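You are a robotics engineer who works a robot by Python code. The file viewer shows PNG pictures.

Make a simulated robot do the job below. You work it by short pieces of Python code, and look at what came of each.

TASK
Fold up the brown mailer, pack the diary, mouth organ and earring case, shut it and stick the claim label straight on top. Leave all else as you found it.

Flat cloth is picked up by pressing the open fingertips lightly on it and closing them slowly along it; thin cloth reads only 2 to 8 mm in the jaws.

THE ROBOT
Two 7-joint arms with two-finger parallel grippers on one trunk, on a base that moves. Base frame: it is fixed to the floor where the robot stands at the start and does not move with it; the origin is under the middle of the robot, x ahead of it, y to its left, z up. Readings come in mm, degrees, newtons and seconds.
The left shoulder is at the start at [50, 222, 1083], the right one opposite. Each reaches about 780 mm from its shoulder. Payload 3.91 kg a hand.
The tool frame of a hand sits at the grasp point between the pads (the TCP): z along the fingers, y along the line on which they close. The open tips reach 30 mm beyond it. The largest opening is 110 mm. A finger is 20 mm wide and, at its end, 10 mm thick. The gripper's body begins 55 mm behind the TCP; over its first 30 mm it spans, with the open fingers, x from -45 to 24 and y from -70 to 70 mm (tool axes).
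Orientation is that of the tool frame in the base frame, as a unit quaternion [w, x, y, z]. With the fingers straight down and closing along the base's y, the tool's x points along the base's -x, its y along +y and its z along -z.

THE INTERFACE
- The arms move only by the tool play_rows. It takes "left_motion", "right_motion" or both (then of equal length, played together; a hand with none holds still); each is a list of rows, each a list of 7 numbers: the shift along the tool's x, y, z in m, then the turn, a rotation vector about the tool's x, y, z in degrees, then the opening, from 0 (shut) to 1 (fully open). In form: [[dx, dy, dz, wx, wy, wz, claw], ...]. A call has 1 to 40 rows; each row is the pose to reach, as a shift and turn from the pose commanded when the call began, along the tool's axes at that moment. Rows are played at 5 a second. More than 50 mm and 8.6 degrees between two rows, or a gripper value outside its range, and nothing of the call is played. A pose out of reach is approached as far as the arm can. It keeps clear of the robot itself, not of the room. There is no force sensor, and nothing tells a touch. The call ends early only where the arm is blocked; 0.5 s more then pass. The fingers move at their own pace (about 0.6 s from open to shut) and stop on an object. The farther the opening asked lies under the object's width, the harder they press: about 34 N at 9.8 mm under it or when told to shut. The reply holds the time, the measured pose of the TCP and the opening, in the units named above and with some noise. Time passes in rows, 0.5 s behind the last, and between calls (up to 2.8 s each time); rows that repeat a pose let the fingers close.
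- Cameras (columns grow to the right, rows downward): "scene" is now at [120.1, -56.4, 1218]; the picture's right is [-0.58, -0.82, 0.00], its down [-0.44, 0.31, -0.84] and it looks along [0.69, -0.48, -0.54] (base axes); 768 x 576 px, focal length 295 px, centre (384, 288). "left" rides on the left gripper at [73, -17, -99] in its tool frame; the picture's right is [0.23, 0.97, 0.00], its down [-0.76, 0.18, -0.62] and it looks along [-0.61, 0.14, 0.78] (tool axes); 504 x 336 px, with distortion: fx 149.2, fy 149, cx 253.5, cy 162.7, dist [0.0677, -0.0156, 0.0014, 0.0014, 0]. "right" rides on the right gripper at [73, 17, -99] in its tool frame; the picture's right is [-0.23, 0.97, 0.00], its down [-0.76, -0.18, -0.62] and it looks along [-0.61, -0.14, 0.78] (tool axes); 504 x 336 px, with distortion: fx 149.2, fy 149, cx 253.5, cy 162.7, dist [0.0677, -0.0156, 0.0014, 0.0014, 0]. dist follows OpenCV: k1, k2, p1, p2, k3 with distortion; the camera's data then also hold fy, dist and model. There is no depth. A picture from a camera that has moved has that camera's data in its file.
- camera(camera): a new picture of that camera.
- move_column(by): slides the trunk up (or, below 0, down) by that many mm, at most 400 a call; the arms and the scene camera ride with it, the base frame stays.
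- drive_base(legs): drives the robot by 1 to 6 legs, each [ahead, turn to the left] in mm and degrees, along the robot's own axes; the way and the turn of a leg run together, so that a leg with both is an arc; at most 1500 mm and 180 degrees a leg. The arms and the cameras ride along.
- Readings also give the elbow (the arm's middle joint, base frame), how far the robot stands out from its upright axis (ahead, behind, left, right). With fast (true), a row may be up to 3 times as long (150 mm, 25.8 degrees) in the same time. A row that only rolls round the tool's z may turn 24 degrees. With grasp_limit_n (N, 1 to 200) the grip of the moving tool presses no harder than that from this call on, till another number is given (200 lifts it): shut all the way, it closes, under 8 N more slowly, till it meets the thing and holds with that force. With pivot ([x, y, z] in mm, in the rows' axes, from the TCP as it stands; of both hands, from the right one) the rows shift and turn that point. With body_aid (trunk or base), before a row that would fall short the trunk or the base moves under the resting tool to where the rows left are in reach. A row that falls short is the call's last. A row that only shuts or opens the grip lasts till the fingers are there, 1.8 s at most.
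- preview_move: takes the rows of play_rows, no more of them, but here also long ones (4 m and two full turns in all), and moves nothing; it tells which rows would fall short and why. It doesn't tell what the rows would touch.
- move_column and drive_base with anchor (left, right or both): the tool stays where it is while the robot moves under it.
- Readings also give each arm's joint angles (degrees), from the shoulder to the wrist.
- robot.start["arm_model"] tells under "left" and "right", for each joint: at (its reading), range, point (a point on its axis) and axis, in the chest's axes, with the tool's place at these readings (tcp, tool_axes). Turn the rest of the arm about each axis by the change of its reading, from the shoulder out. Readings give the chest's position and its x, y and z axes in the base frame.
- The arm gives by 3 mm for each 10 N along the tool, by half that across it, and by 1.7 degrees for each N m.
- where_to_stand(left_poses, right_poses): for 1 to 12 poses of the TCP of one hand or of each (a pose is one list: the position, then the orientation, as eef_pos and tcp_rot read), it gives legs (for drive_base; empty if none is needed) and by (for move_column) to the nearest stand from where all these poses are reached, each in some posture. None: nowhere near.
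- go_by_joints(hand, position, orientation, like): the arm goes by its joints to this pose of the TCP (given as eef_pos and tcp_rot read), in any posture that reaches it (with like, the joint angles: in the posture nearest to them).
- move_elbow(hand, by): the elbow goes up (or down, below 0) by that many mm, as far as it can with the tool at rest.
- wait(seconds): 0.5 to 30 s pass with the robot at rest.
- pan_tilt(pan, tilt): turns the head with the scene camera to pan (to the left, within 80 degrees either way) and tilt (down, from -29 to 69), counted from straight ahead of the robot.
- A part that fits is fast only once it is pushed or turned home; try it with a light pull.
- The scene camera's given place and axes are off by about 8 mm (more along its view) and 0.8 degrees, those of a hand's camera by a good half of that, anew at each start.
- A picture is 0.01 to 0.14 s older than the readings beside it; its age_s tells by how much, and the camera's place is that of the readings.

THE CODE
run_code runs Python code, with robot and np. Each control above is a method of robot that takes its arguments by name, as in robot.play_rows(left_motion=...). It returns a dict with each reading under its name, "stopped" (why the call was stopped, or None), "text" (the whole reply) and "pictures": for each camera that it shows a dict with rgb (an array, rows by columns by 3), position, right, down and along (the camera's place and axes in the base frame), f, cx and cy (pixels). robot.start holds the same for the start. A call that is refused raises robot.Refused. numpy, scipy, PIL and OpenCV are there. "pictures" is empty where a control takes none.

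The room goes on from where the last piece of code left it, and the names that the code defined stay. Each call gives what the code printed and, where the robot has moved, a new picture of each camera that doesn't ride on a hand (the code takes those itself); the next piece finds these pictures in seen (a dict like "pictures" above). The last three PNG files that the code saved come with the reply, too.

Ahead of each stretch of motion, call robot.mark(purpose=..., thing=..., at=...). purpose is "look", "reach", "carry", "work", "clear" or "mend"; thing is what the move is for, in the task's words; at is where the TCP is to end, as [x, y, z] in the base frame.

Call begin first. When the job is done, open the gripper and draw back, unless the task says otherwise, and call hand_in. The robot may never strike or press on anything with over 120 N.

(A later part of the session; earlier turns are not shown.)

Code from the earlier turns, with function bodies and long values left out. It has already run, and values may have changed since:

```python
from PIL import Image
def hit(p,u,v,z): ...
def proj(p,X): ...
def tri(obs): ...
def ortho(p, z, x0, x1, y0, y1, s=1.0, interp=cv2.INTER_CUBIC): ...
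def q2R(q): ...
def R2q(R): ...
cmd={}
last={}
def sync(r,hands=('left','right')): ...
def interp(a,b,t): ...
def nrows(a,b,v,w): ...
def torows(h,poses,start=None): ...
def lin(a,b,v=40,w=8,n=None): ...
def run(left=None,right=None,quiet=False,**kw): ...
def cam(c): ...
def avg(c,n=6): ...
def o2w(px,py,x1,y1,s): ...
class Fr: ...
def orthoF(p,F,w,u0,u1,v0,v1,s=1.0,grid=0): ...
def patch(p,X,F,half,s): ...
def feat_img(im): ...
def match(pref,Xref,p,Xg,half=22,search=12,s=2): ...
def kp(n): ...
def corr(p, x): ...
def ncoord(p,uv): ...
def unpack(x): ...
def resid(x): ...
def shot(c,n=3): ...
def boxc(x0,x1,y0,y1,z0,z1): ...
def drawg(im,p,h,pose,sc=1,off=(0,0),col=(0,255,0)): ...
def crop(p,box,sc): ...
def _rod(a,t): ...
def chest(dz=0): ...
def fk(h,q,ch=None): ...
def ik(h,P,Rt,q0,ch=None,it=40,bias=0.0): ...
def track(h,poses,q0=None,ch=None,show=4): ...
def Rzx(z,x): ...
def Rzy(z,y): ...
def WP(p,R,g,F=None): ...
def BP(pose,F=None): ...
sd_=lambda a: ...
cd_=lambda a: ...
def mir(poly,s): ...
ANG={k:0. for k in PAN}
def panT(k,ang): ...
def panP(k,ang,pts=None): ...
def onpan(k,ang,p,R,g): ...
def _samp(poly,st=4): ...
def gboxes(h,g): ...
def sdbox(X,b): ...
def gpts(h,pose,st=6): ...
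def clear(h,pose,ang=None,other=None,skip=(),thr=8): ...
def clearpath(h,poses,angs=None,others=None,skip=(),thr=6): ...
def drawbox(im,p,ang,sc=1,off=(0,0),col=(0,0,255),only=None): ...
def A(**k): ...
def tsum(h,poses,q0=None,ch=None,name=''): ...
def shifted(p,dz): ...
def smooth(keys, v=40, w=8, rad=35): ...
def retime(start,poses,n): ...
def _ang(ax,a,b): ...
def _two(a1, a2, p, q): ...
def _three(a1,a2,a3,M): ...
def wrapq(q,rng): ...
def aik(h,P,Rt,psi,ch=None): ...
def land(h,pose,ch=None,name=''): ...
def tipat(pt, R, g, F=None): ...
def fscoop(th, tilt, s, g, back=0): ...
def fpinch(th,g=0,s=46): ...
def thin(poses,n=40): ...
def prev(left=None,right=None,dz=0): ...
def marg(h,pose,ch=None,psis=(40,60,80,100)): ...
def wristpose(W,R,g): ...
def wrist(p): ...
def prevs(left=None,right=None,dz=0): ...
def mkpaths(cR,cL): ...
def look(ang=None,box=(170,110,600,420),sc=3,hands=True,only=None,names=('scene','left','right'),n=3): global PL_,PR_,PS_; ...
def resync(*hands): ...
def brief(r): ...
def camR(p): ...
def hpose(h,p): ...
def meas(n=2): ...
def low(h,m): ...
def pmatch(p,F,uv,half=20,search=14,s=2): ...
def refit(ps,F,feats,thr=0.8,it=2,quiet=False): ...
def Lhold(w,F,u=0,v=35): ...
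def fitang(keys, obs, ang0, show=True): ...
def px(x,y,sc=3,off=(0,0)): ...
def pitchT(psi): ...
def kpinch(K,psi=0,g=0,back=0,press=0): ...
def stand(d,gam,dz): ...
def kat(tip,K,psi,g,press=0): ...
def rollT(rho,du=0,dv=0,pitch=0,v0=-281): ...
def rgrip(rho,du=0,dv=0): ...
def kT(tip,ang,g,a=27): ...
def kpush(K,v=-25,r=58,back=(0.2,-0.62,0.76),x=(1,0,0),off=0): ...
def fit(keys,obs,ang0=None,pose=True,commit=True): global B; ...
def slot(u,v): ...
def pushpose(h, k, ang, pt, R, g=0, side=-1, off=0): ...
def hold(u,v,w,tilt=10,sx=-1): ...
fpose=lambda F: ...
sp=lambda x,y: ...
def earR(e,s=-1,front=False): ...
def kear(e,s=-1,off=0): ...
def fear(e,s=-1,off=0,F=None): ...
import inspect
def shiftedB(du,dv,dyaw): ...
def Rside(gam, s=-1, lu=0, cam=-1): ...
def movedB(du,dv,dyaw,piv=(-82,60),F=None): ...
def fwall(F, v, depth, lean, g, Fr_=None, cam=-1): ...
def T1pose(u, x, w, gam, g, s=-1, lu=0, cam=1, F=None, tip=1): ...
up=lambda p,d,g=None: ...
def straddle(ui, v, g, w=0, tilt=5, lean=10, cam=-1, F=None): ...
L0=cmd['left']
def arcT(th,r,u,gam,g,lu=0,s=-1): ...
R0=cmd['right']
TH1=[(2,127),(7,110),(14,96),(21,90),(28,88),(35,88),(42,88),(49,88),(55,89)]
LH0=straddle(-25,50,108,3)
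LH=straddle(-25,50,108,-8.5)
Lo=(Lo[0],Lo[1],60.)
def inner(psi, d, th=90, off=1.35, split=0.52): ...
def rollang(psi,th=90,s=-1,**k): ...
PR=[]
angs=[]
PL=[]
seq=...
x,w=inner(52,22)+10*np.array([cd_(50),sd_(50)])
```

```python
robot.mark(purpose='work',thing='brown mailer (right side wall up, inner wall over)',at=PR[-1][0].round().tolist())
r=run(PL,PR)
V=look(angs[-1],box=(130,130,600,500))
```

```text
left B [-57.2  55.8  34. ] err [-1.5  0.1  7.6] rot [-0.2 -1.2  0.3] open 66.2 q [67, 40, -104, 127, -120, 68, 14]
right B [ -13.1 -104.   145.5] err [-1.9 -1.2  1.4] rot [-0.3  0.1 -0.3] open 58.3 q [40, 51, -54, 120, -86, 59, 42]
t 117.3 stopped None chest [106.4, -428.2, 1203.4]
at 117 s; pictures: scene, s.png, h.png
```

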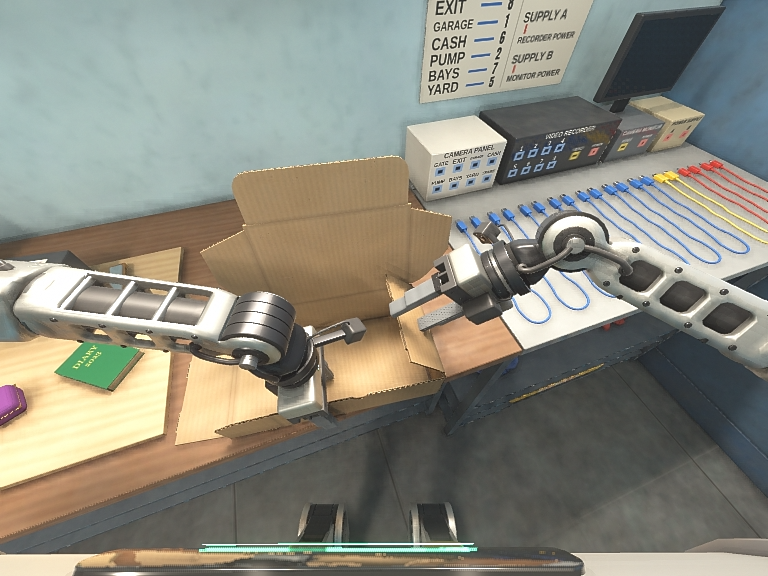

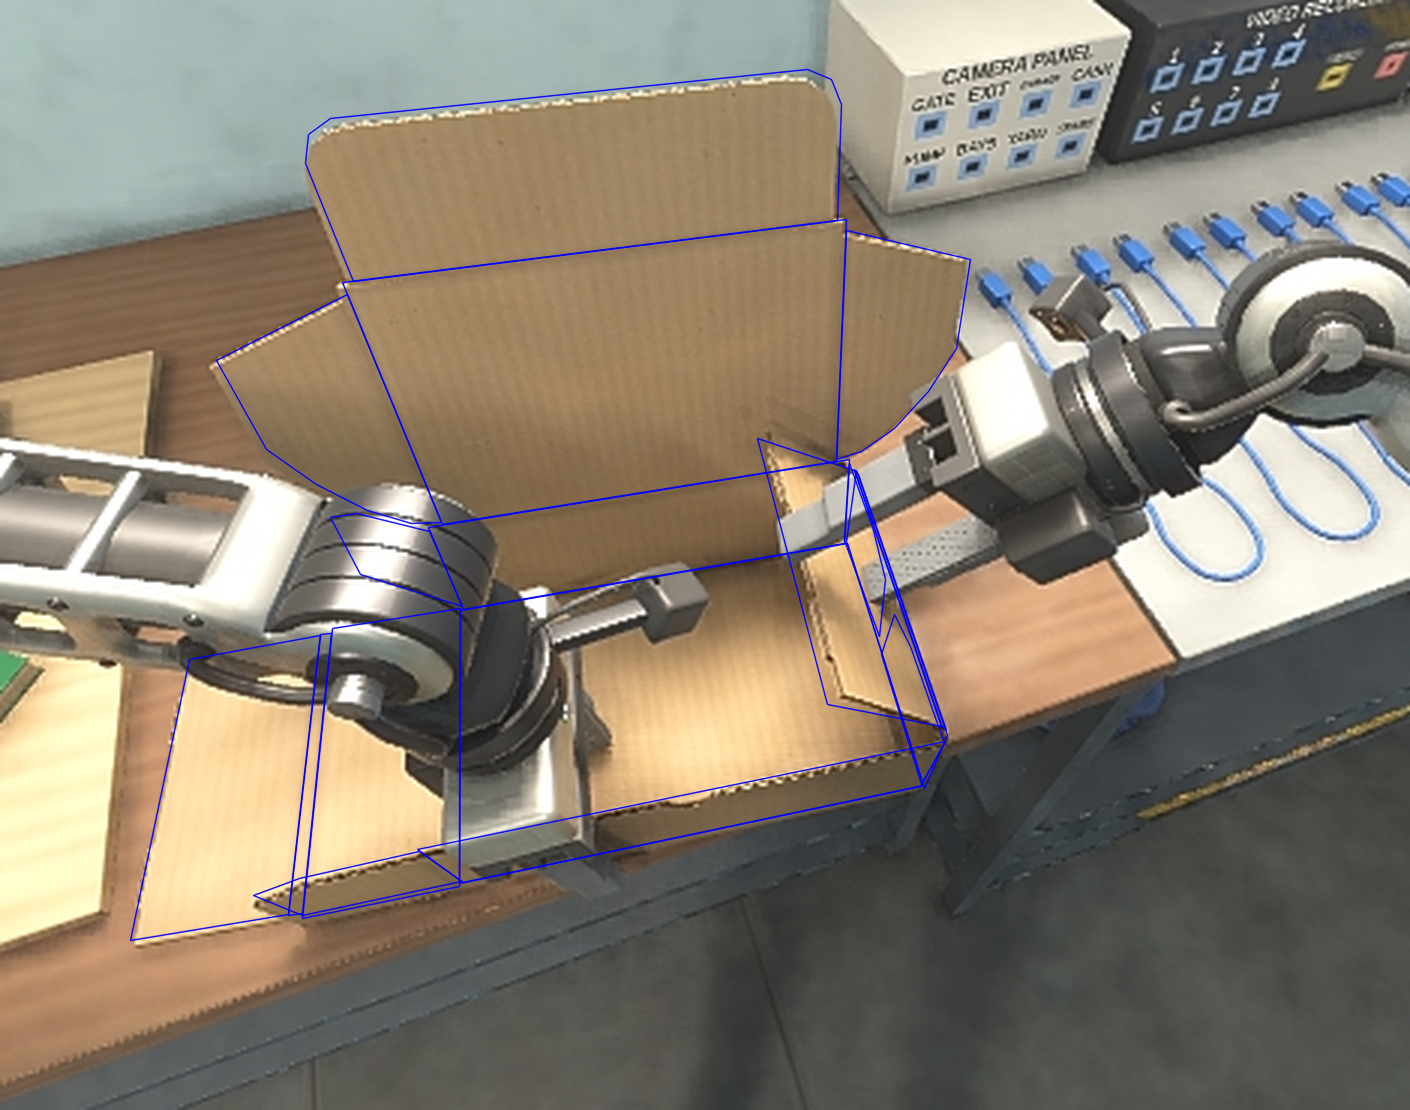

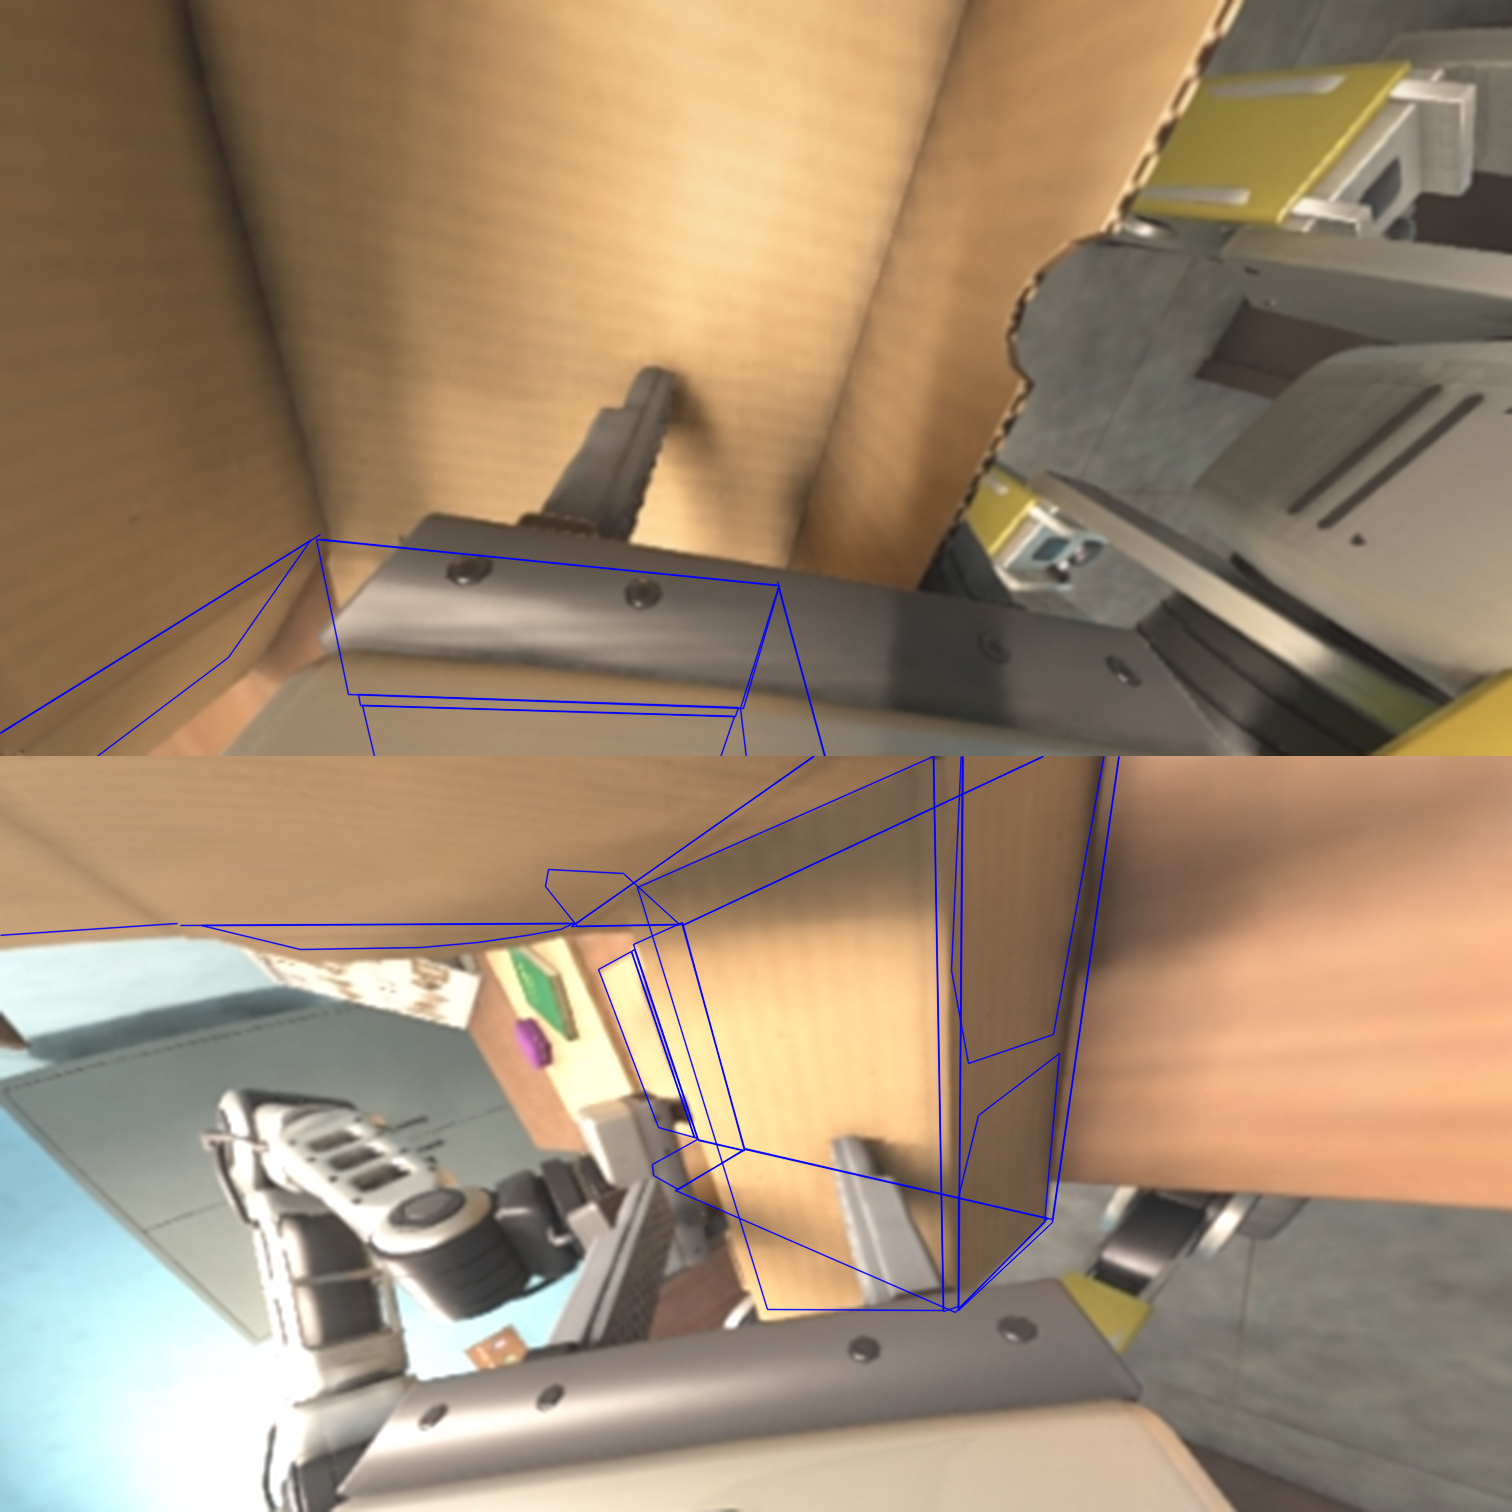

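```python
ANG.update(angs[-1])
a=crop(V['scene'],(360,250,480,410),8); Image.fromarray(a).save('z.png')
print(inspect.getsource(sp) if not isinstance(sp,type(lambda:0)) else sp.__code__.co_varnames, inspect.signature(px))
```

```text
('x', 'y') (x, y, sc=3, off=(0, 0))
at 117 s; pictures: z.png
```

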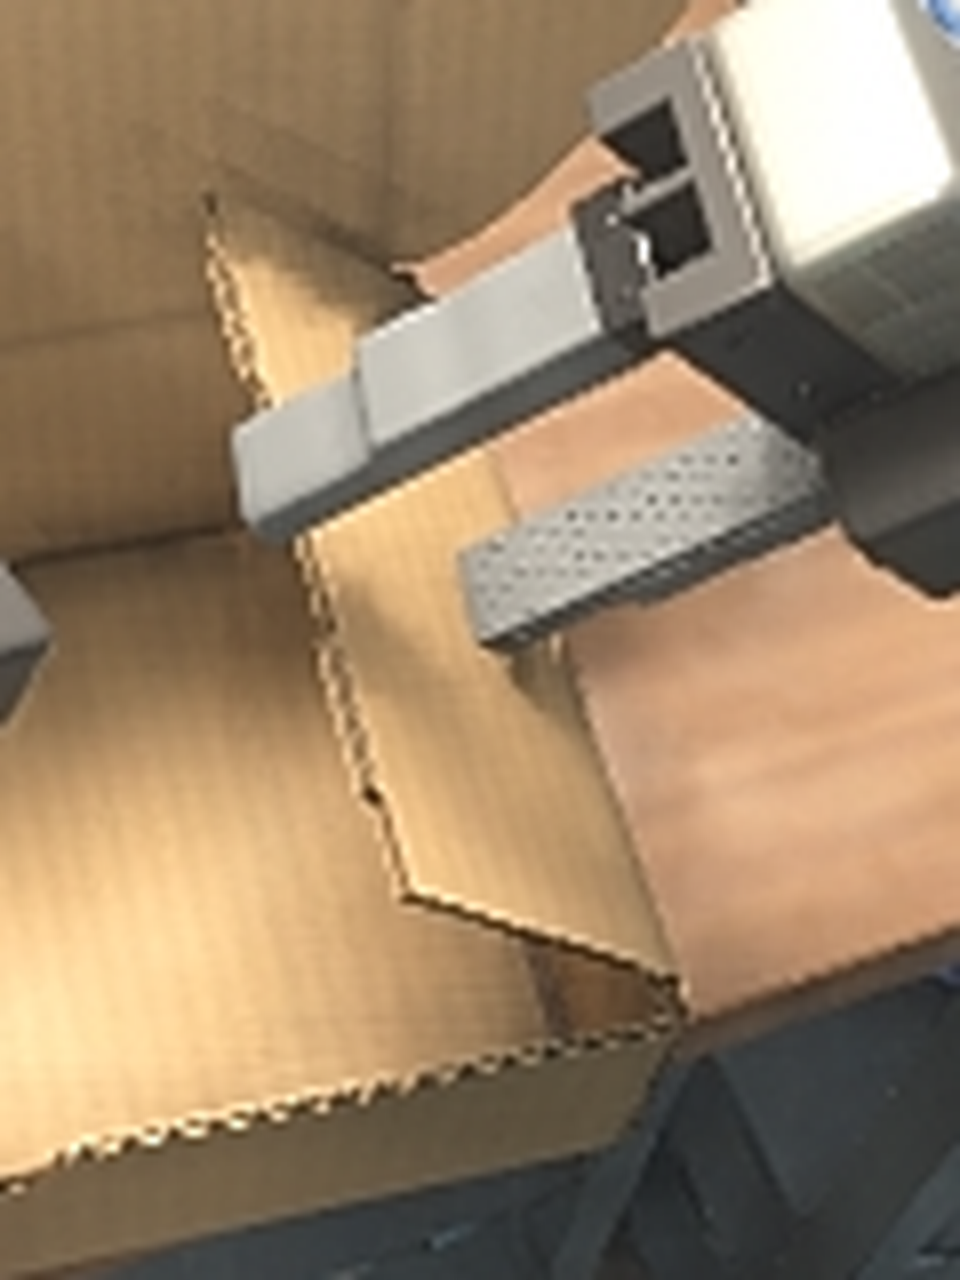

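```python
S=V['scene']; z8=lambda x,y:px(x,y,8,(360,250))
obs=[(S,z8(404,897),'IR',(-77.5,-280.5)),(S,z8(213,200),'IR',(75,-280.5)),(S,z8(686,1012),'SR',(-83.5,-200.5)),(S,z8(625,1140),'SR',(-83.5,-124.5)),
 (S,z8(300,1108),'F',(-157.5,-122.5),(-157.5,0)),(S,sp(210,366),'DL',(283,180.5)),(S,sp(968,262),'DR',(283,-180.5)),(S,sp(137,945),'IL',(-77.5,280.5)),(S,sp(338,287),'lid',(314,114.5)),(S,sp(843,222),'lid',(314,-114.5))]
fit(['SR','IR','F','K','SL'],obs)
print(ANG['PR'],ANG['IR'])
def tips(h,s=-1):
    p=BP((np.array(last[h+'_eef_pos']),q2R(last[h+'_tcp_rot']),last[h+'_opening']))
    for sg in(1,-1):
        T=p[0]+p[1].apply([0,sg*p[2]/2,30]); print(h,sg,'u %.1f x %.1f w %.1f'%(T[0],124.5-s*T[1],T[2]))
tips('right')
psi=ANG['PR']+ANG['IR']; print(psi,[inner(psi,d,ANG['SR']).round(1) for d in(0,22,32,50,73.5)])
```

```text
move [-1.   1.4  0.1] {'SR': 89.0, 'IR': 19.3, 'F': 86.0, 'K': 82.5, 'SL': -1.3} res [ 0.5 -0.2 -2.6  1.1 -1.2 -0.4  1.3  0.9 -0.  -0.4 -0.2 -0.  -0.4  0.8  0.2 -0.1  0.2  0.  -0.7]
27.04 19.345958334491403
right 1 u -9.2 x 23.0 w 104.0
right -1 u -8.9 x 60.7 w 148.4
46.385958334491406 [array([ 0.3, 81.6]), array([16., 97.]), array([ 23.1, 104. ]), array([ 35.9, 116.7]), array([ 52.7, 133.2])]
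at 117 s; pictures: none, as the robot has not moved
```

```python
def cz(gam): return np.array([cd_(gam),sd_(gam)]),np.array([sd_(gam),-cd_(gam)])
def lowat(psi,d,gam,g,u=-8,lu=6,s=-1,th=89.5,cam=1):
    c,z=cz(gam); T=inner(psi,d,th,1.35+4)+5*c+5*z; return T1pose(u,*T,gam,g,s,lu,cam)
def upat(psi,d,gam,g=None,x1=None,u=-8,lu=6,s=-1,th=89.5,off=4,cam=1,pr=True):
    c,z=cz(gam); T=inner(psi,d,th,1.35+off)-5*c+5*z
    if g is None: g=(T[0]-x1)/c[0]
    if pr: print('psi',psi,'g %.1f'%g,'T2',T.round(1),'T1',(T-g*c).round(1))
    return T1pose(u,*T,gam,g,s,lu,cam,tip=2)
PR=[lowat(55,26,50,54),lowat(55,26,50,37),lowat(55,26,50,20),lowat(55,26,42,20),upat(55,53,34,22),upat(57,51,27,36),upat(60,50,24,50),upat(64,49,22,62),upat(76,48,22,66)]
angs=[rollang(p,89.5) for p in(55,55,55,55,55,57,60,64,76)]
for p in [cmd['right']]+PR: print(BP(p)[0].round(1),p[2])
for p,a in zip(PR,angs): print({k:round(v,1) for k,v in clear('right',p,a,cmd['left'],thr=6).items()})
print(prevs(None,PR))
```

```text
psi 55 g 22.0 T2 [ 41.1 108.6] T1 [22.9 96.3]
psi 57 g 36.0 T2 [ 39.9 106.2] T1 [ 7.8 89.9]
psi 60 g 50.0 T2 [ 40.5 103.6] T1 [-5.2 83.3]
psi 64 g 62.0 T2 [ 41.6 100.3] T1 [-15.9  77. ]
psi 76 g 66.0 T2 [45.8 90.4] T1 [-15.4  65.7]
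[ -10.4 -104.2  144.1] 58.0
[ -11.1 -102.5  140.3] 54.0
[ -11.1 -108.   133.8] 37.0
[ -11.1 -113.4  127.3] 20.0
[ -11.1 -109.5  128.3] 20.0
[ -11.1 -109.2  127.2] 22.0
[ -11.1 -114.2  124.6] 36.0
[ -11.1 -119.   120.7] 50.0
[ -11.1 -122.9  116.3] 62.0
[ -11.1 -120.5  105.7] 66.0
{('tip+', 'IR'): np.float64(-2.2)}
{('tip+', 'IR'): np.float64(-2.2)}
{('tip+', 'IR'): np.float64(-2.2), ('tip-', 'IR'): np.float64(4.8)}
{('tip+', 'IR'): np.float64(-2.0), ('tip-', 'IR'): np.float64(1.2)}
{('tip+', 'IR'): np.float64(-1.2), ('tip-', 'IR'): np.float64(-1.9)}
{('tip+', 'PR'): np.float64(3.7), ('tip+', 'IR'): np.float64(2.8), ('tip-', 'IR'): np.float64(-2.2)}
{('tip-', 'IR'): np.float64(-2.3)}
{('tip-', 'IR'): np.float64(-1.9)}
{('tip-', 'IR'): np.float64(-2.3)}
every row is in reach
at 117 s; pictures: scene
```

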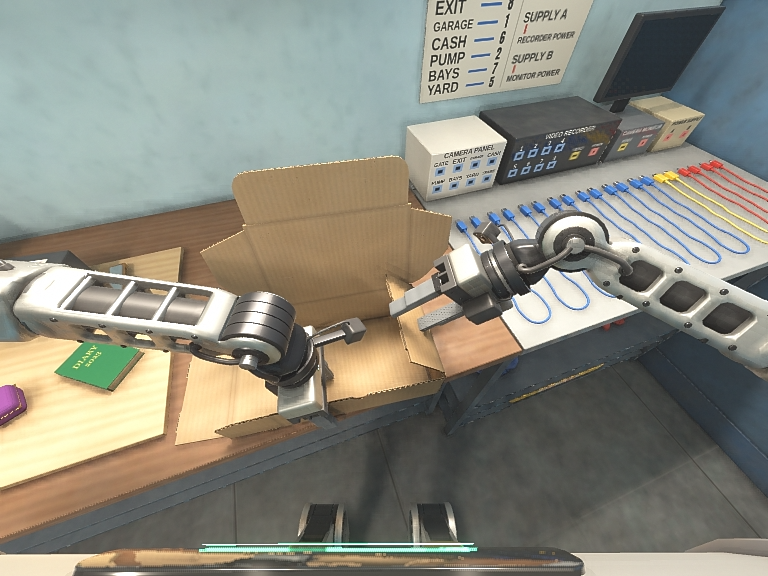

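```python
PR=[lowat(55,25,50,54),lowat(55,24,50,36),lowat(55,24,50,18),lowat(55,24,42,18),upat(55,51,34,22),upat(57,51,27,37),upat(60,51,24,52),upat(65,51,22,66)]
robot.mark(purpose='work',thing='brown mailer (roll the right inner wall over)',at=PR[-1][0].round().tolist())
r=run(None,PR)
tips('right')
V=look(rollang(65,89.5),box=(250,200,550,450),sc=4,only=['SR','PR','IR','F','base'])
```

```text
psi 55 g 22.0 T2 [ 39.5 107.4] T1 [21.2 95.1]
psi 57 g 37.0 T2 [ 39.9 106.2] T1 [ 6.9 89.4]
psi 60 g 52.0 T2 [ 41.3 104.1] T1 [-6.2 83. ]
psi 65 g 66.0 T2 [ 43.9 100.4] T1 [-17.3  75.6]
left B [-55.8  54.6  34.2] err [-1.1  0.1  7.8] rot [-0.3 -1.   0.3] open 65.8 q [67, 40, -104, 127, -120, 68, 13]
right B [ -13.4 -123.   117.1] err [-2.3 -0.6  1.4] rot [-0.1  0.1 -0.3] open 65.7 q [51, 45, -65, 123, -108, 79, 59]
t 119.2 stopped None chest [106.9, -428.1, 1203.4]
right 1 u -10.4 x -17.9 w 77.2
right -1 u -10.1 x 43.1 w 101.7
at 119 s; pictures: scene, s.png, h.png
```

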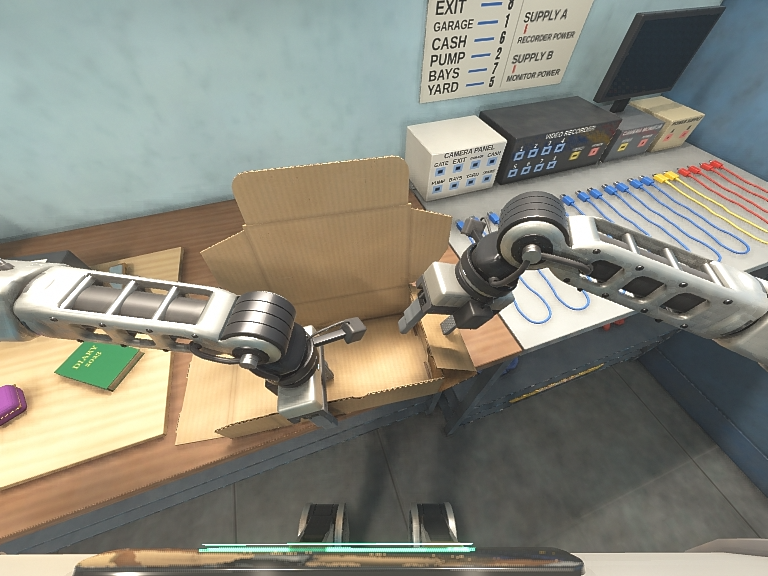

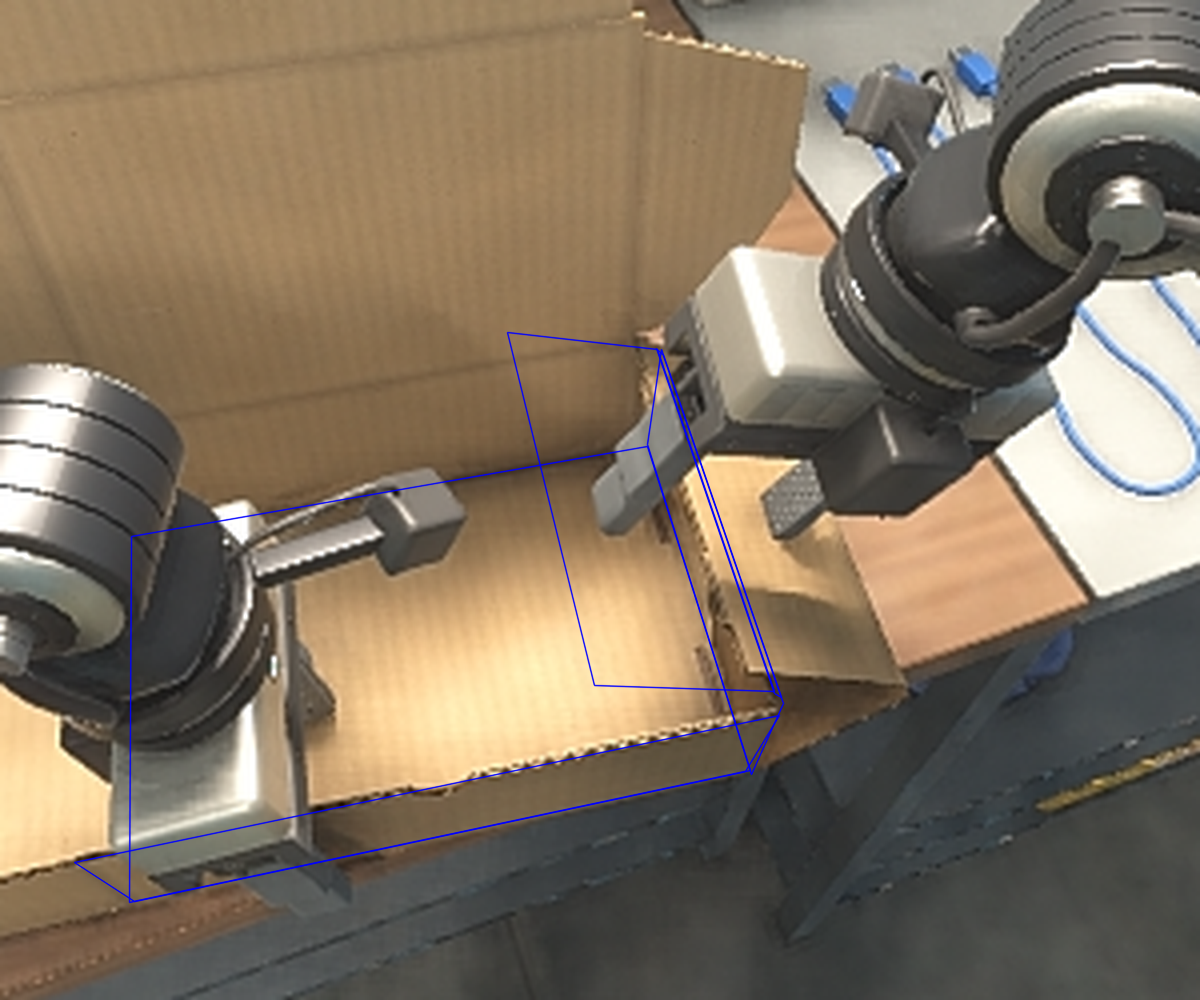

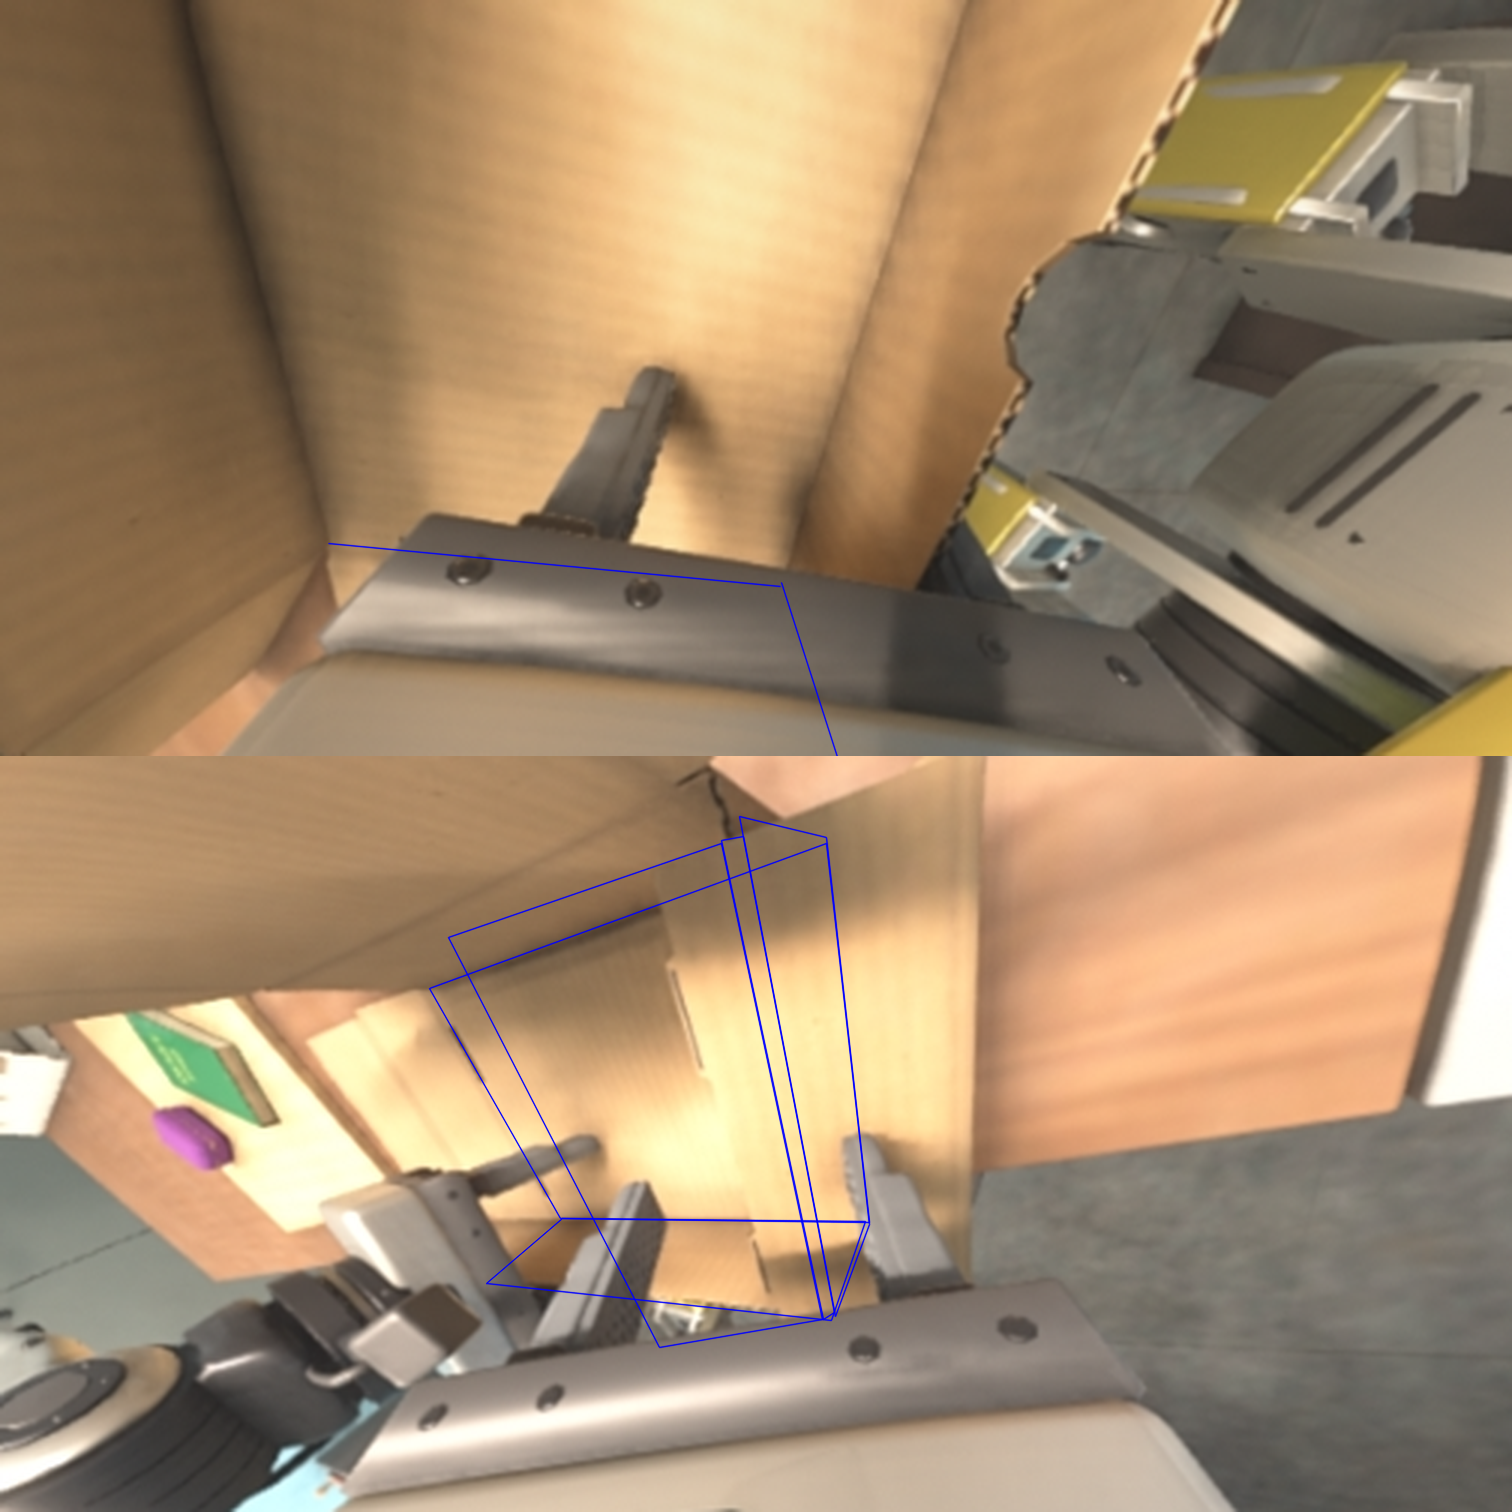

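```python
S=V['scene']; Rr=V['right']; z4=lambda x,y:px(x,y,4,(250,200)); hr=lambda x,y:px(x,y-756,3)
ANG.update(SR=50,PR=55,IR=55)
obs=[(S,z4(748,672),'IR',(-77.5,-280.5)),(S,z4(905,692),'SR',(-83.5,-200.5)),(S,z4(850,545),'SR',(-83.5,-200.5),(81.5,-200.5)),(S,z4(752,770),'SR',(-83.5,-124.5)),
 (Rr,hr(652,872),'IR',(75,-280.5)),(Rr,hr(785,818),'IR',(75,-280.5),(77.5,-207)),(Rr,hr(983,850),'SR',(-83.5,-200.5),(81.5,-200.5)),(Rr,hr(972,1150),'SR',(-83.5,-200.5),(81.5,-200.5)),(Rr,hr(725,1130),'IR',(-77.5,-280.5),(75,-280.5))]
fit(['SR','IR','PR'],obs,pose=False)
print({k:round(ANG[k],1) for k in('SR','PR','IR')})
for k,p in(('SR',(0,-200.5)),('PR',(0,-207)),('IR',(0,-280.5))):
    q=panP(k,ANG,[p])[0]; print(k,q[1]+124.5,q[2])
tips('right')
V=look(ANG,box=(350,230,530,410),sc=6,only=['SR','PR','IR'],names=('scene','right'))
```

```text
move [ 0. -0.  0.] {'SR': 45.7, 'IR': 15.4, 'PR': 87.4} res [-0.2  0.1  1.9 -0.2  2.7  1.4  0.5 -0.3  0.  -1.   0.   0.1 -0.2]
{'SR': 45.7, 'PR': 87.4, 'IR': 15.4}
SR -53.102301791154446 53.02044734486893
PR -48.6605616659985 57.76607108264875
IR 13.981903206199604 96.21306829615602
right 1 u -10.4 x -17.9 w 77.2
right -1 u -10.1 x 43.1 w 101.7
at 119 s; pictures: s.png, h.png
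```

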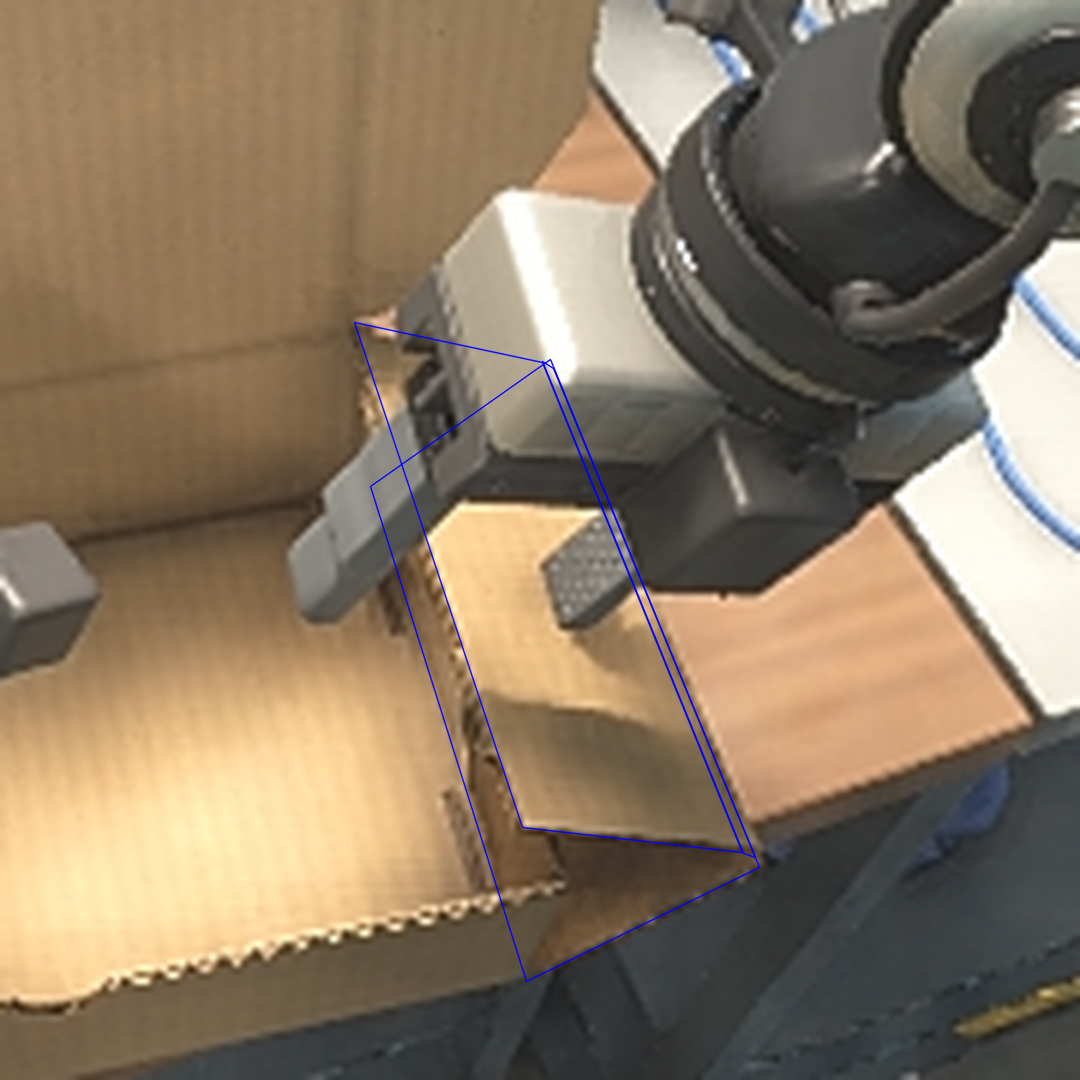

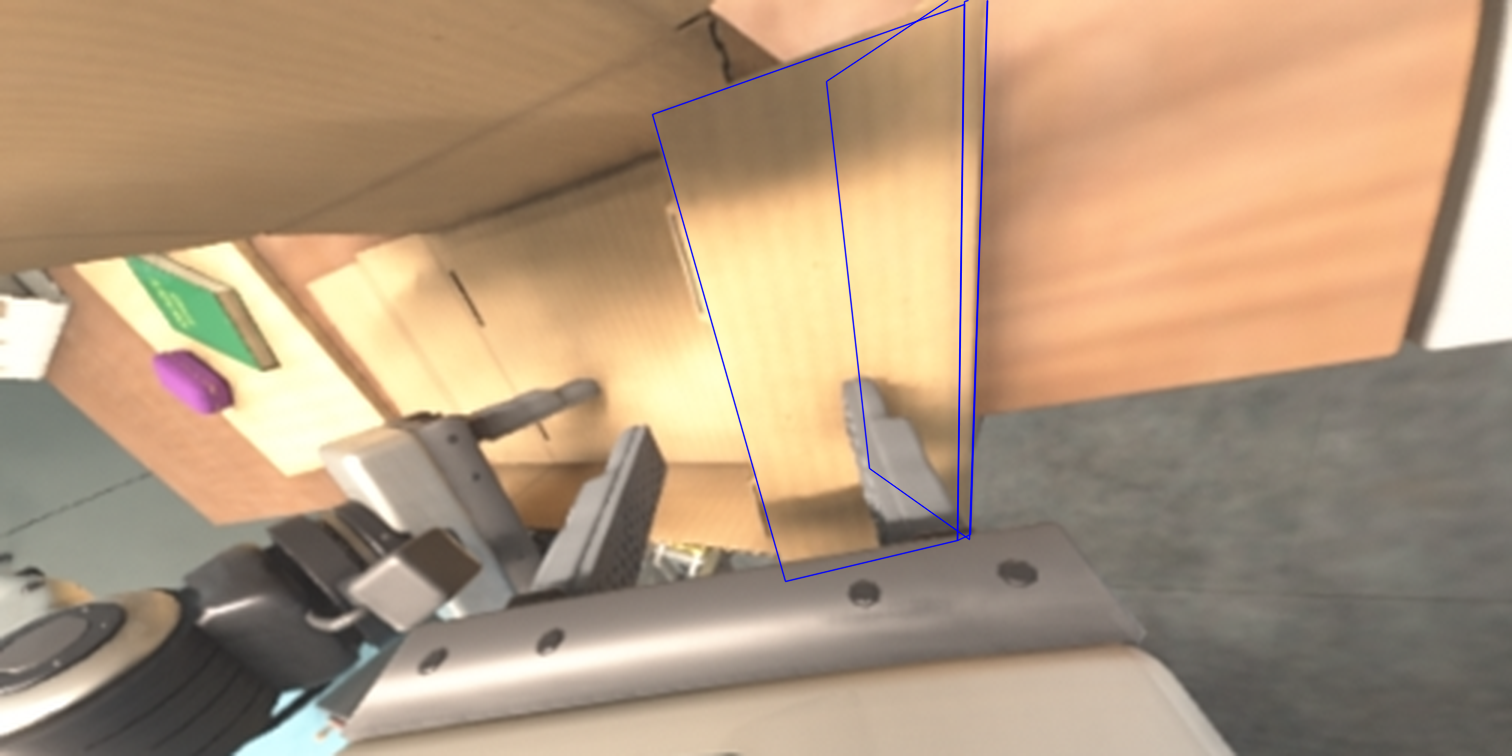

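```python
def circ(C,gam,g,tip,u=-8,lu=6,s=-1,cam=1):
    c,z=cz(gam); T=np.array(C,float)+(5*c if tip==1 else -5*c)+5*z; return T1pose(u,*T,gam,g,s,lu,cam,tip=tip)
C1=np.array([-24.4,79.0])
PR=[circ(C1,30,60,1),circ(C1,38,54,1),circ(C1,46,42,1),circ(C1,54,22,1),circ(C1+[-4,2],60,4,1),circ([-32,98],60,4,2),circ([-41,101],60,4,2)]
for p in [cmd['right']]+PR: print(BP(p)[0].round(1),p[2])
for p in PR[:5]: print({k:round(v,1) for k,v in clear('right',p,ANG,cmd['left'],thr=6).items()})
t=prevs(None,PR); print(t)
if 'every row' in t:
    robot.mark(purpose='mend',thing='brown mailer (right side wall leaned out)',at=PR[-1][0].round().tolist())
    r=run(None,PR); tips('right')
    V=look(A(SR=46,PR=50,IR=16),box=(350,230,530,410),sc=6,only=['SR','PR','IR'],names=('scene','right'))
```

```text
[ -11.1 -122.4  115.7] 66.0
[ -11.1 -131.   118. ] 60.0
[ -11.1 -139.   118.3] 54.0
[ -11.1 -148.7  115. ] 42.0
[ -11.1 -159.6  106.5] 22.0
[ -11.1 -170.9   99.5] 4.0
[ -11.1 -181.5  104.4] 4.0
[ -11.1 -190.5  107.4] 4.0
{('tip+', 'IR'): np.float64(-1.9)}
{('tip+', 'IR'): np.float64(-2.1)}
{('tip+', 'IR'): np.float64(-2.6)}
{('tip+', 'IR'): np.float64(-2.2)}
{('tip+', 'IR'): np.float64(0.9)}
every row is in reach
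left B [-55.8  54.6  34.2] err [-1.1  0.1  7.8] rot [-0.3 -1.   0.3] open 65.9 q [67, 40, -104, 127, -120, 68, 13]
right B [ -12.4 -191.8  107.5] err [-1.3 -1.3  0.1] rot [-0.1  0.1  0.2] open 4.2 q [28, 60, -47, 106, -61, 60, 7]
t 121.5 stopped None chest [106.7, -428.1, 1203.4]
right 1 u -9.4 x -42.5 w 90.7
right -1 u -9.4 x -40.4 w 94.4
at 122 s; pictures: scene, s.png, h.png
```

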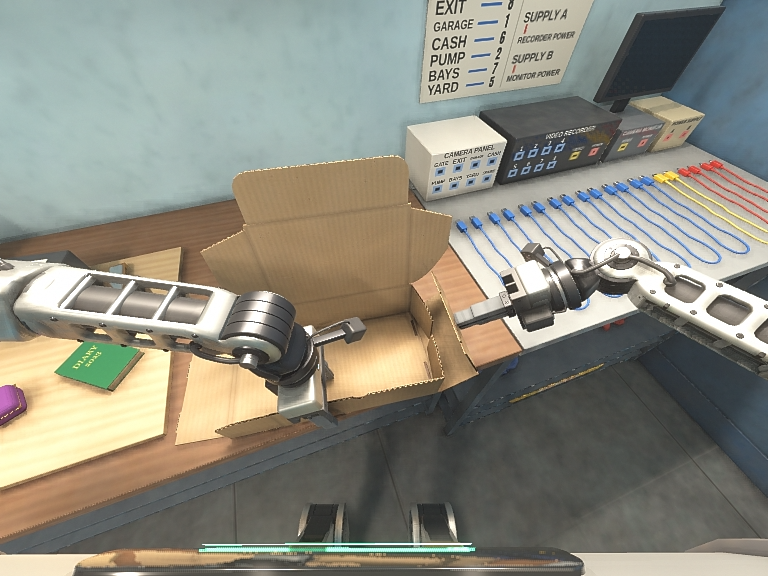

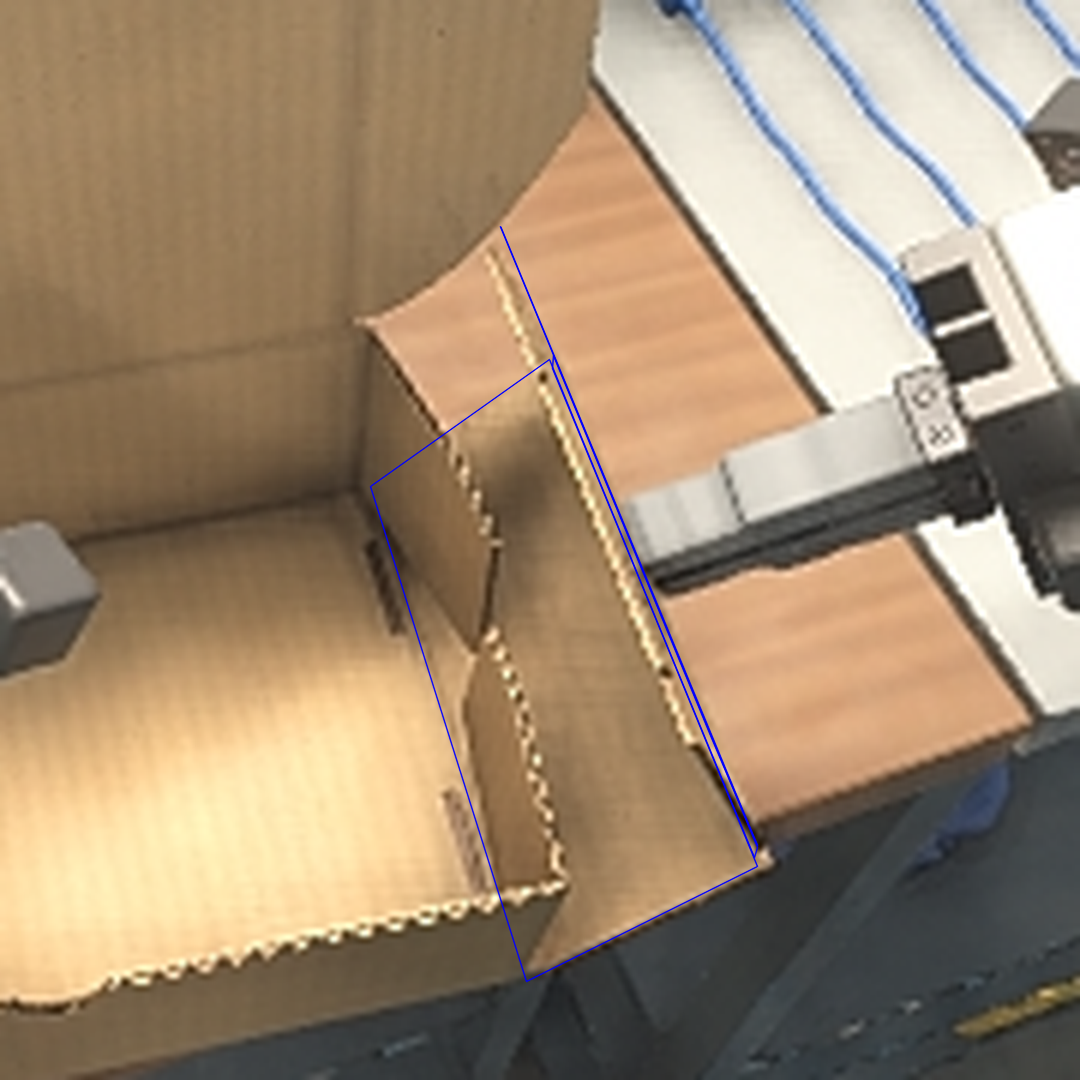

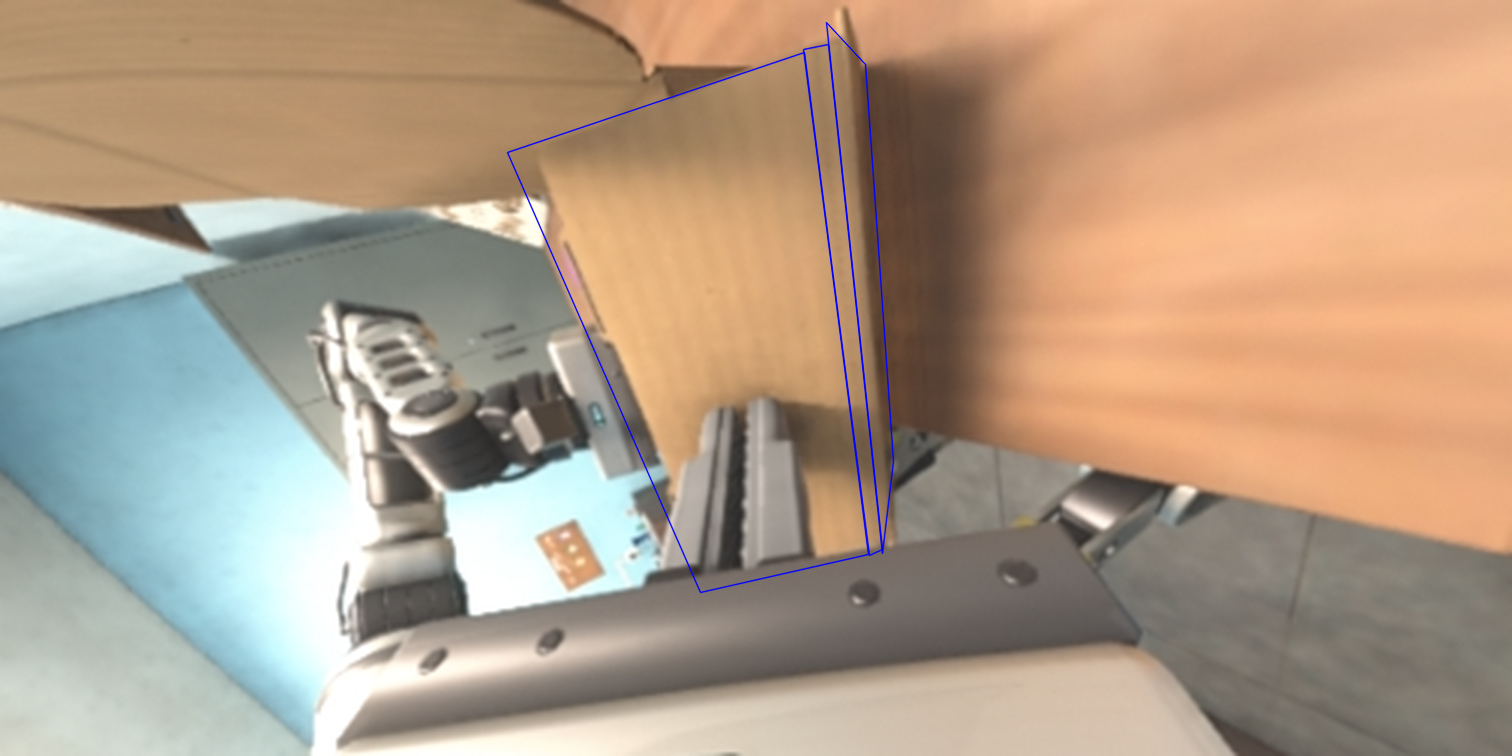

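```python
S=V['scene']; Rr=V['right']; z6=lambda x,y:px(x,y,6,(350,230)); hr0=lambda x,y:px(x,y,3)
ANG.update(SR=42,PR=45,IR=30)
obs=[(S,z6(692,743),'IR',(-77.5,-280.5)),(S,z6(488,250),'IR',(75,-280.5)),(S,z6(772,866),'SR',(-83.5,-200.5)),(S,z6(650,922),'SR',(-83.5,-124.5),(-83.5,-200.5)),
 (Rr,hr0(538,152),'IR',(75,-280.5)),(Rr,hr0(843,10),'SR',(81.5,-200.5)),(Rr,hr0(740,72),'IR',(75,-280.5),(77.5,-207)),(Rr,hr0(662,440),'IR',(-77.5,-280.5),(75,-280.5))]
fit(['SR','IR','PR'],obs,pose=False)
for k,p in(('SR',(0,-200.5)),('PR',(0,-207)),('IR',(0,-280.5))):
    q=panP(k,ANG,[p])[0]; print(k,round(q[1]+124.5,1),round(q[2],1))
def state(C1,C2,r1=4,r2=4):
    # outer wall resting on the lower fingertip, inner wall on the upper one
    from scipy.optimize import brentq
    th=min(90.,np.degrees(np.arctan2(C1[1]+1.35,-C1[0])+np.arcsin((r1+1.35)/np.hypot(C1[0],C1[1]+1.35))))
    def f(psi):
        p=inner(psi,0,th,1.35+r2); a=psi-(90-th); return (np.array(C2)-p)@np.array([-cd_(a),sd_(a)])
    psi=brentq(f,0,200); p=inner(psi,0,th,1.35+r2)
    return th,psi,np.linalg.norm(np.array(C2)-p),76-np.hypot(C1[0],C1[1]+1.35)
def outer(th,r,off=4): return np.array([-r*cd_(th)-(1.35+off)*sd_(th),r*sd_(th)-1.35-(1.35+off)*cd_(th)])
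def two(th,r,psi,d):
    C1=outer(th,r); C2=inner(psi,d,th,1.35+4); D=C2-C1; return C1,C2,np.degrees(np.arctan2(D[1],D[0])),np.linalg.norm(D)-10
for a in[(45,60,95,54),(55,57,90,53),(65,56,87,52),(75,55,85,51),(84,54,84,50),(90,53,85,50),(90,52,95,49),(90,49,108,48),(90,46,122,48),(90,41,137,48),(90,36,152,48),(90,33,165,48),(90,32,180,48)]:
    C1,C2,gam,g=two(*a); print(a,C1.round(1),C2.round(1),round(gam,1),round(g,1))
```

```text
move [ 0. -0.  0.] {'SR': 42.4, 'IR': 55.0, 'PR': 22.3} res [ 2.2 -0.1 -0.7  0.   0.6  1.4 -0.2 -0.8 -0.6  0.5 -0.6 -0.4  0.6]
SR -56.1 49.9
PR -58.9 55.8
IR -22.4 119.6
(45, 60, 95, 54) [-46.2  37.3] [-15.3  97.7] 62.9 57.8
(55, 57, 90, 53) [-37.1  42.3] [ -1.9 102.1] 59.5 59.4
(65, 56, 87, 52) [-28.5  47.1] [ 13.5 102.8] 52.9 59.7
(75, 55, 85, 51) [-19.4  50.4] [ 29.6 100.2] 45.5 59.9
(84, 54, 84, 50) [-11.   51.8] [43.8 95. ] 38.3 59.8
(90, 53, 85, 50) [-5.4 51.6] [53.9 89. ] 32.2 60.0
(90, 52, 95, 49) [-5.4 50.6] [54.2 79.9] 26.2 56.4
(90, 49, 108, 48) [-5.4 47.6] [52.7 68.5] 19.8 51.7
(90, 46, 122, 48) [-5.4 44.6] [49.4 56.7] 12.4 46.0
(90, 41, 137, 48) [-5.4 39.6] [42.8 45.3] 6.7 38.5
(90, 36, 152, 48) [-5.4 34.6] [33.6 36. ] 2.0 29.0
(90, 33, 165, 48) [-5.4 31.6] [24.1 30.1] -2.9 19.5
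(90, 32, 180, 48) [-5.4 30.6] [11.8 26.2] -14.4 7.7
at 122 s; pictures: none, as the robot has not moved
```

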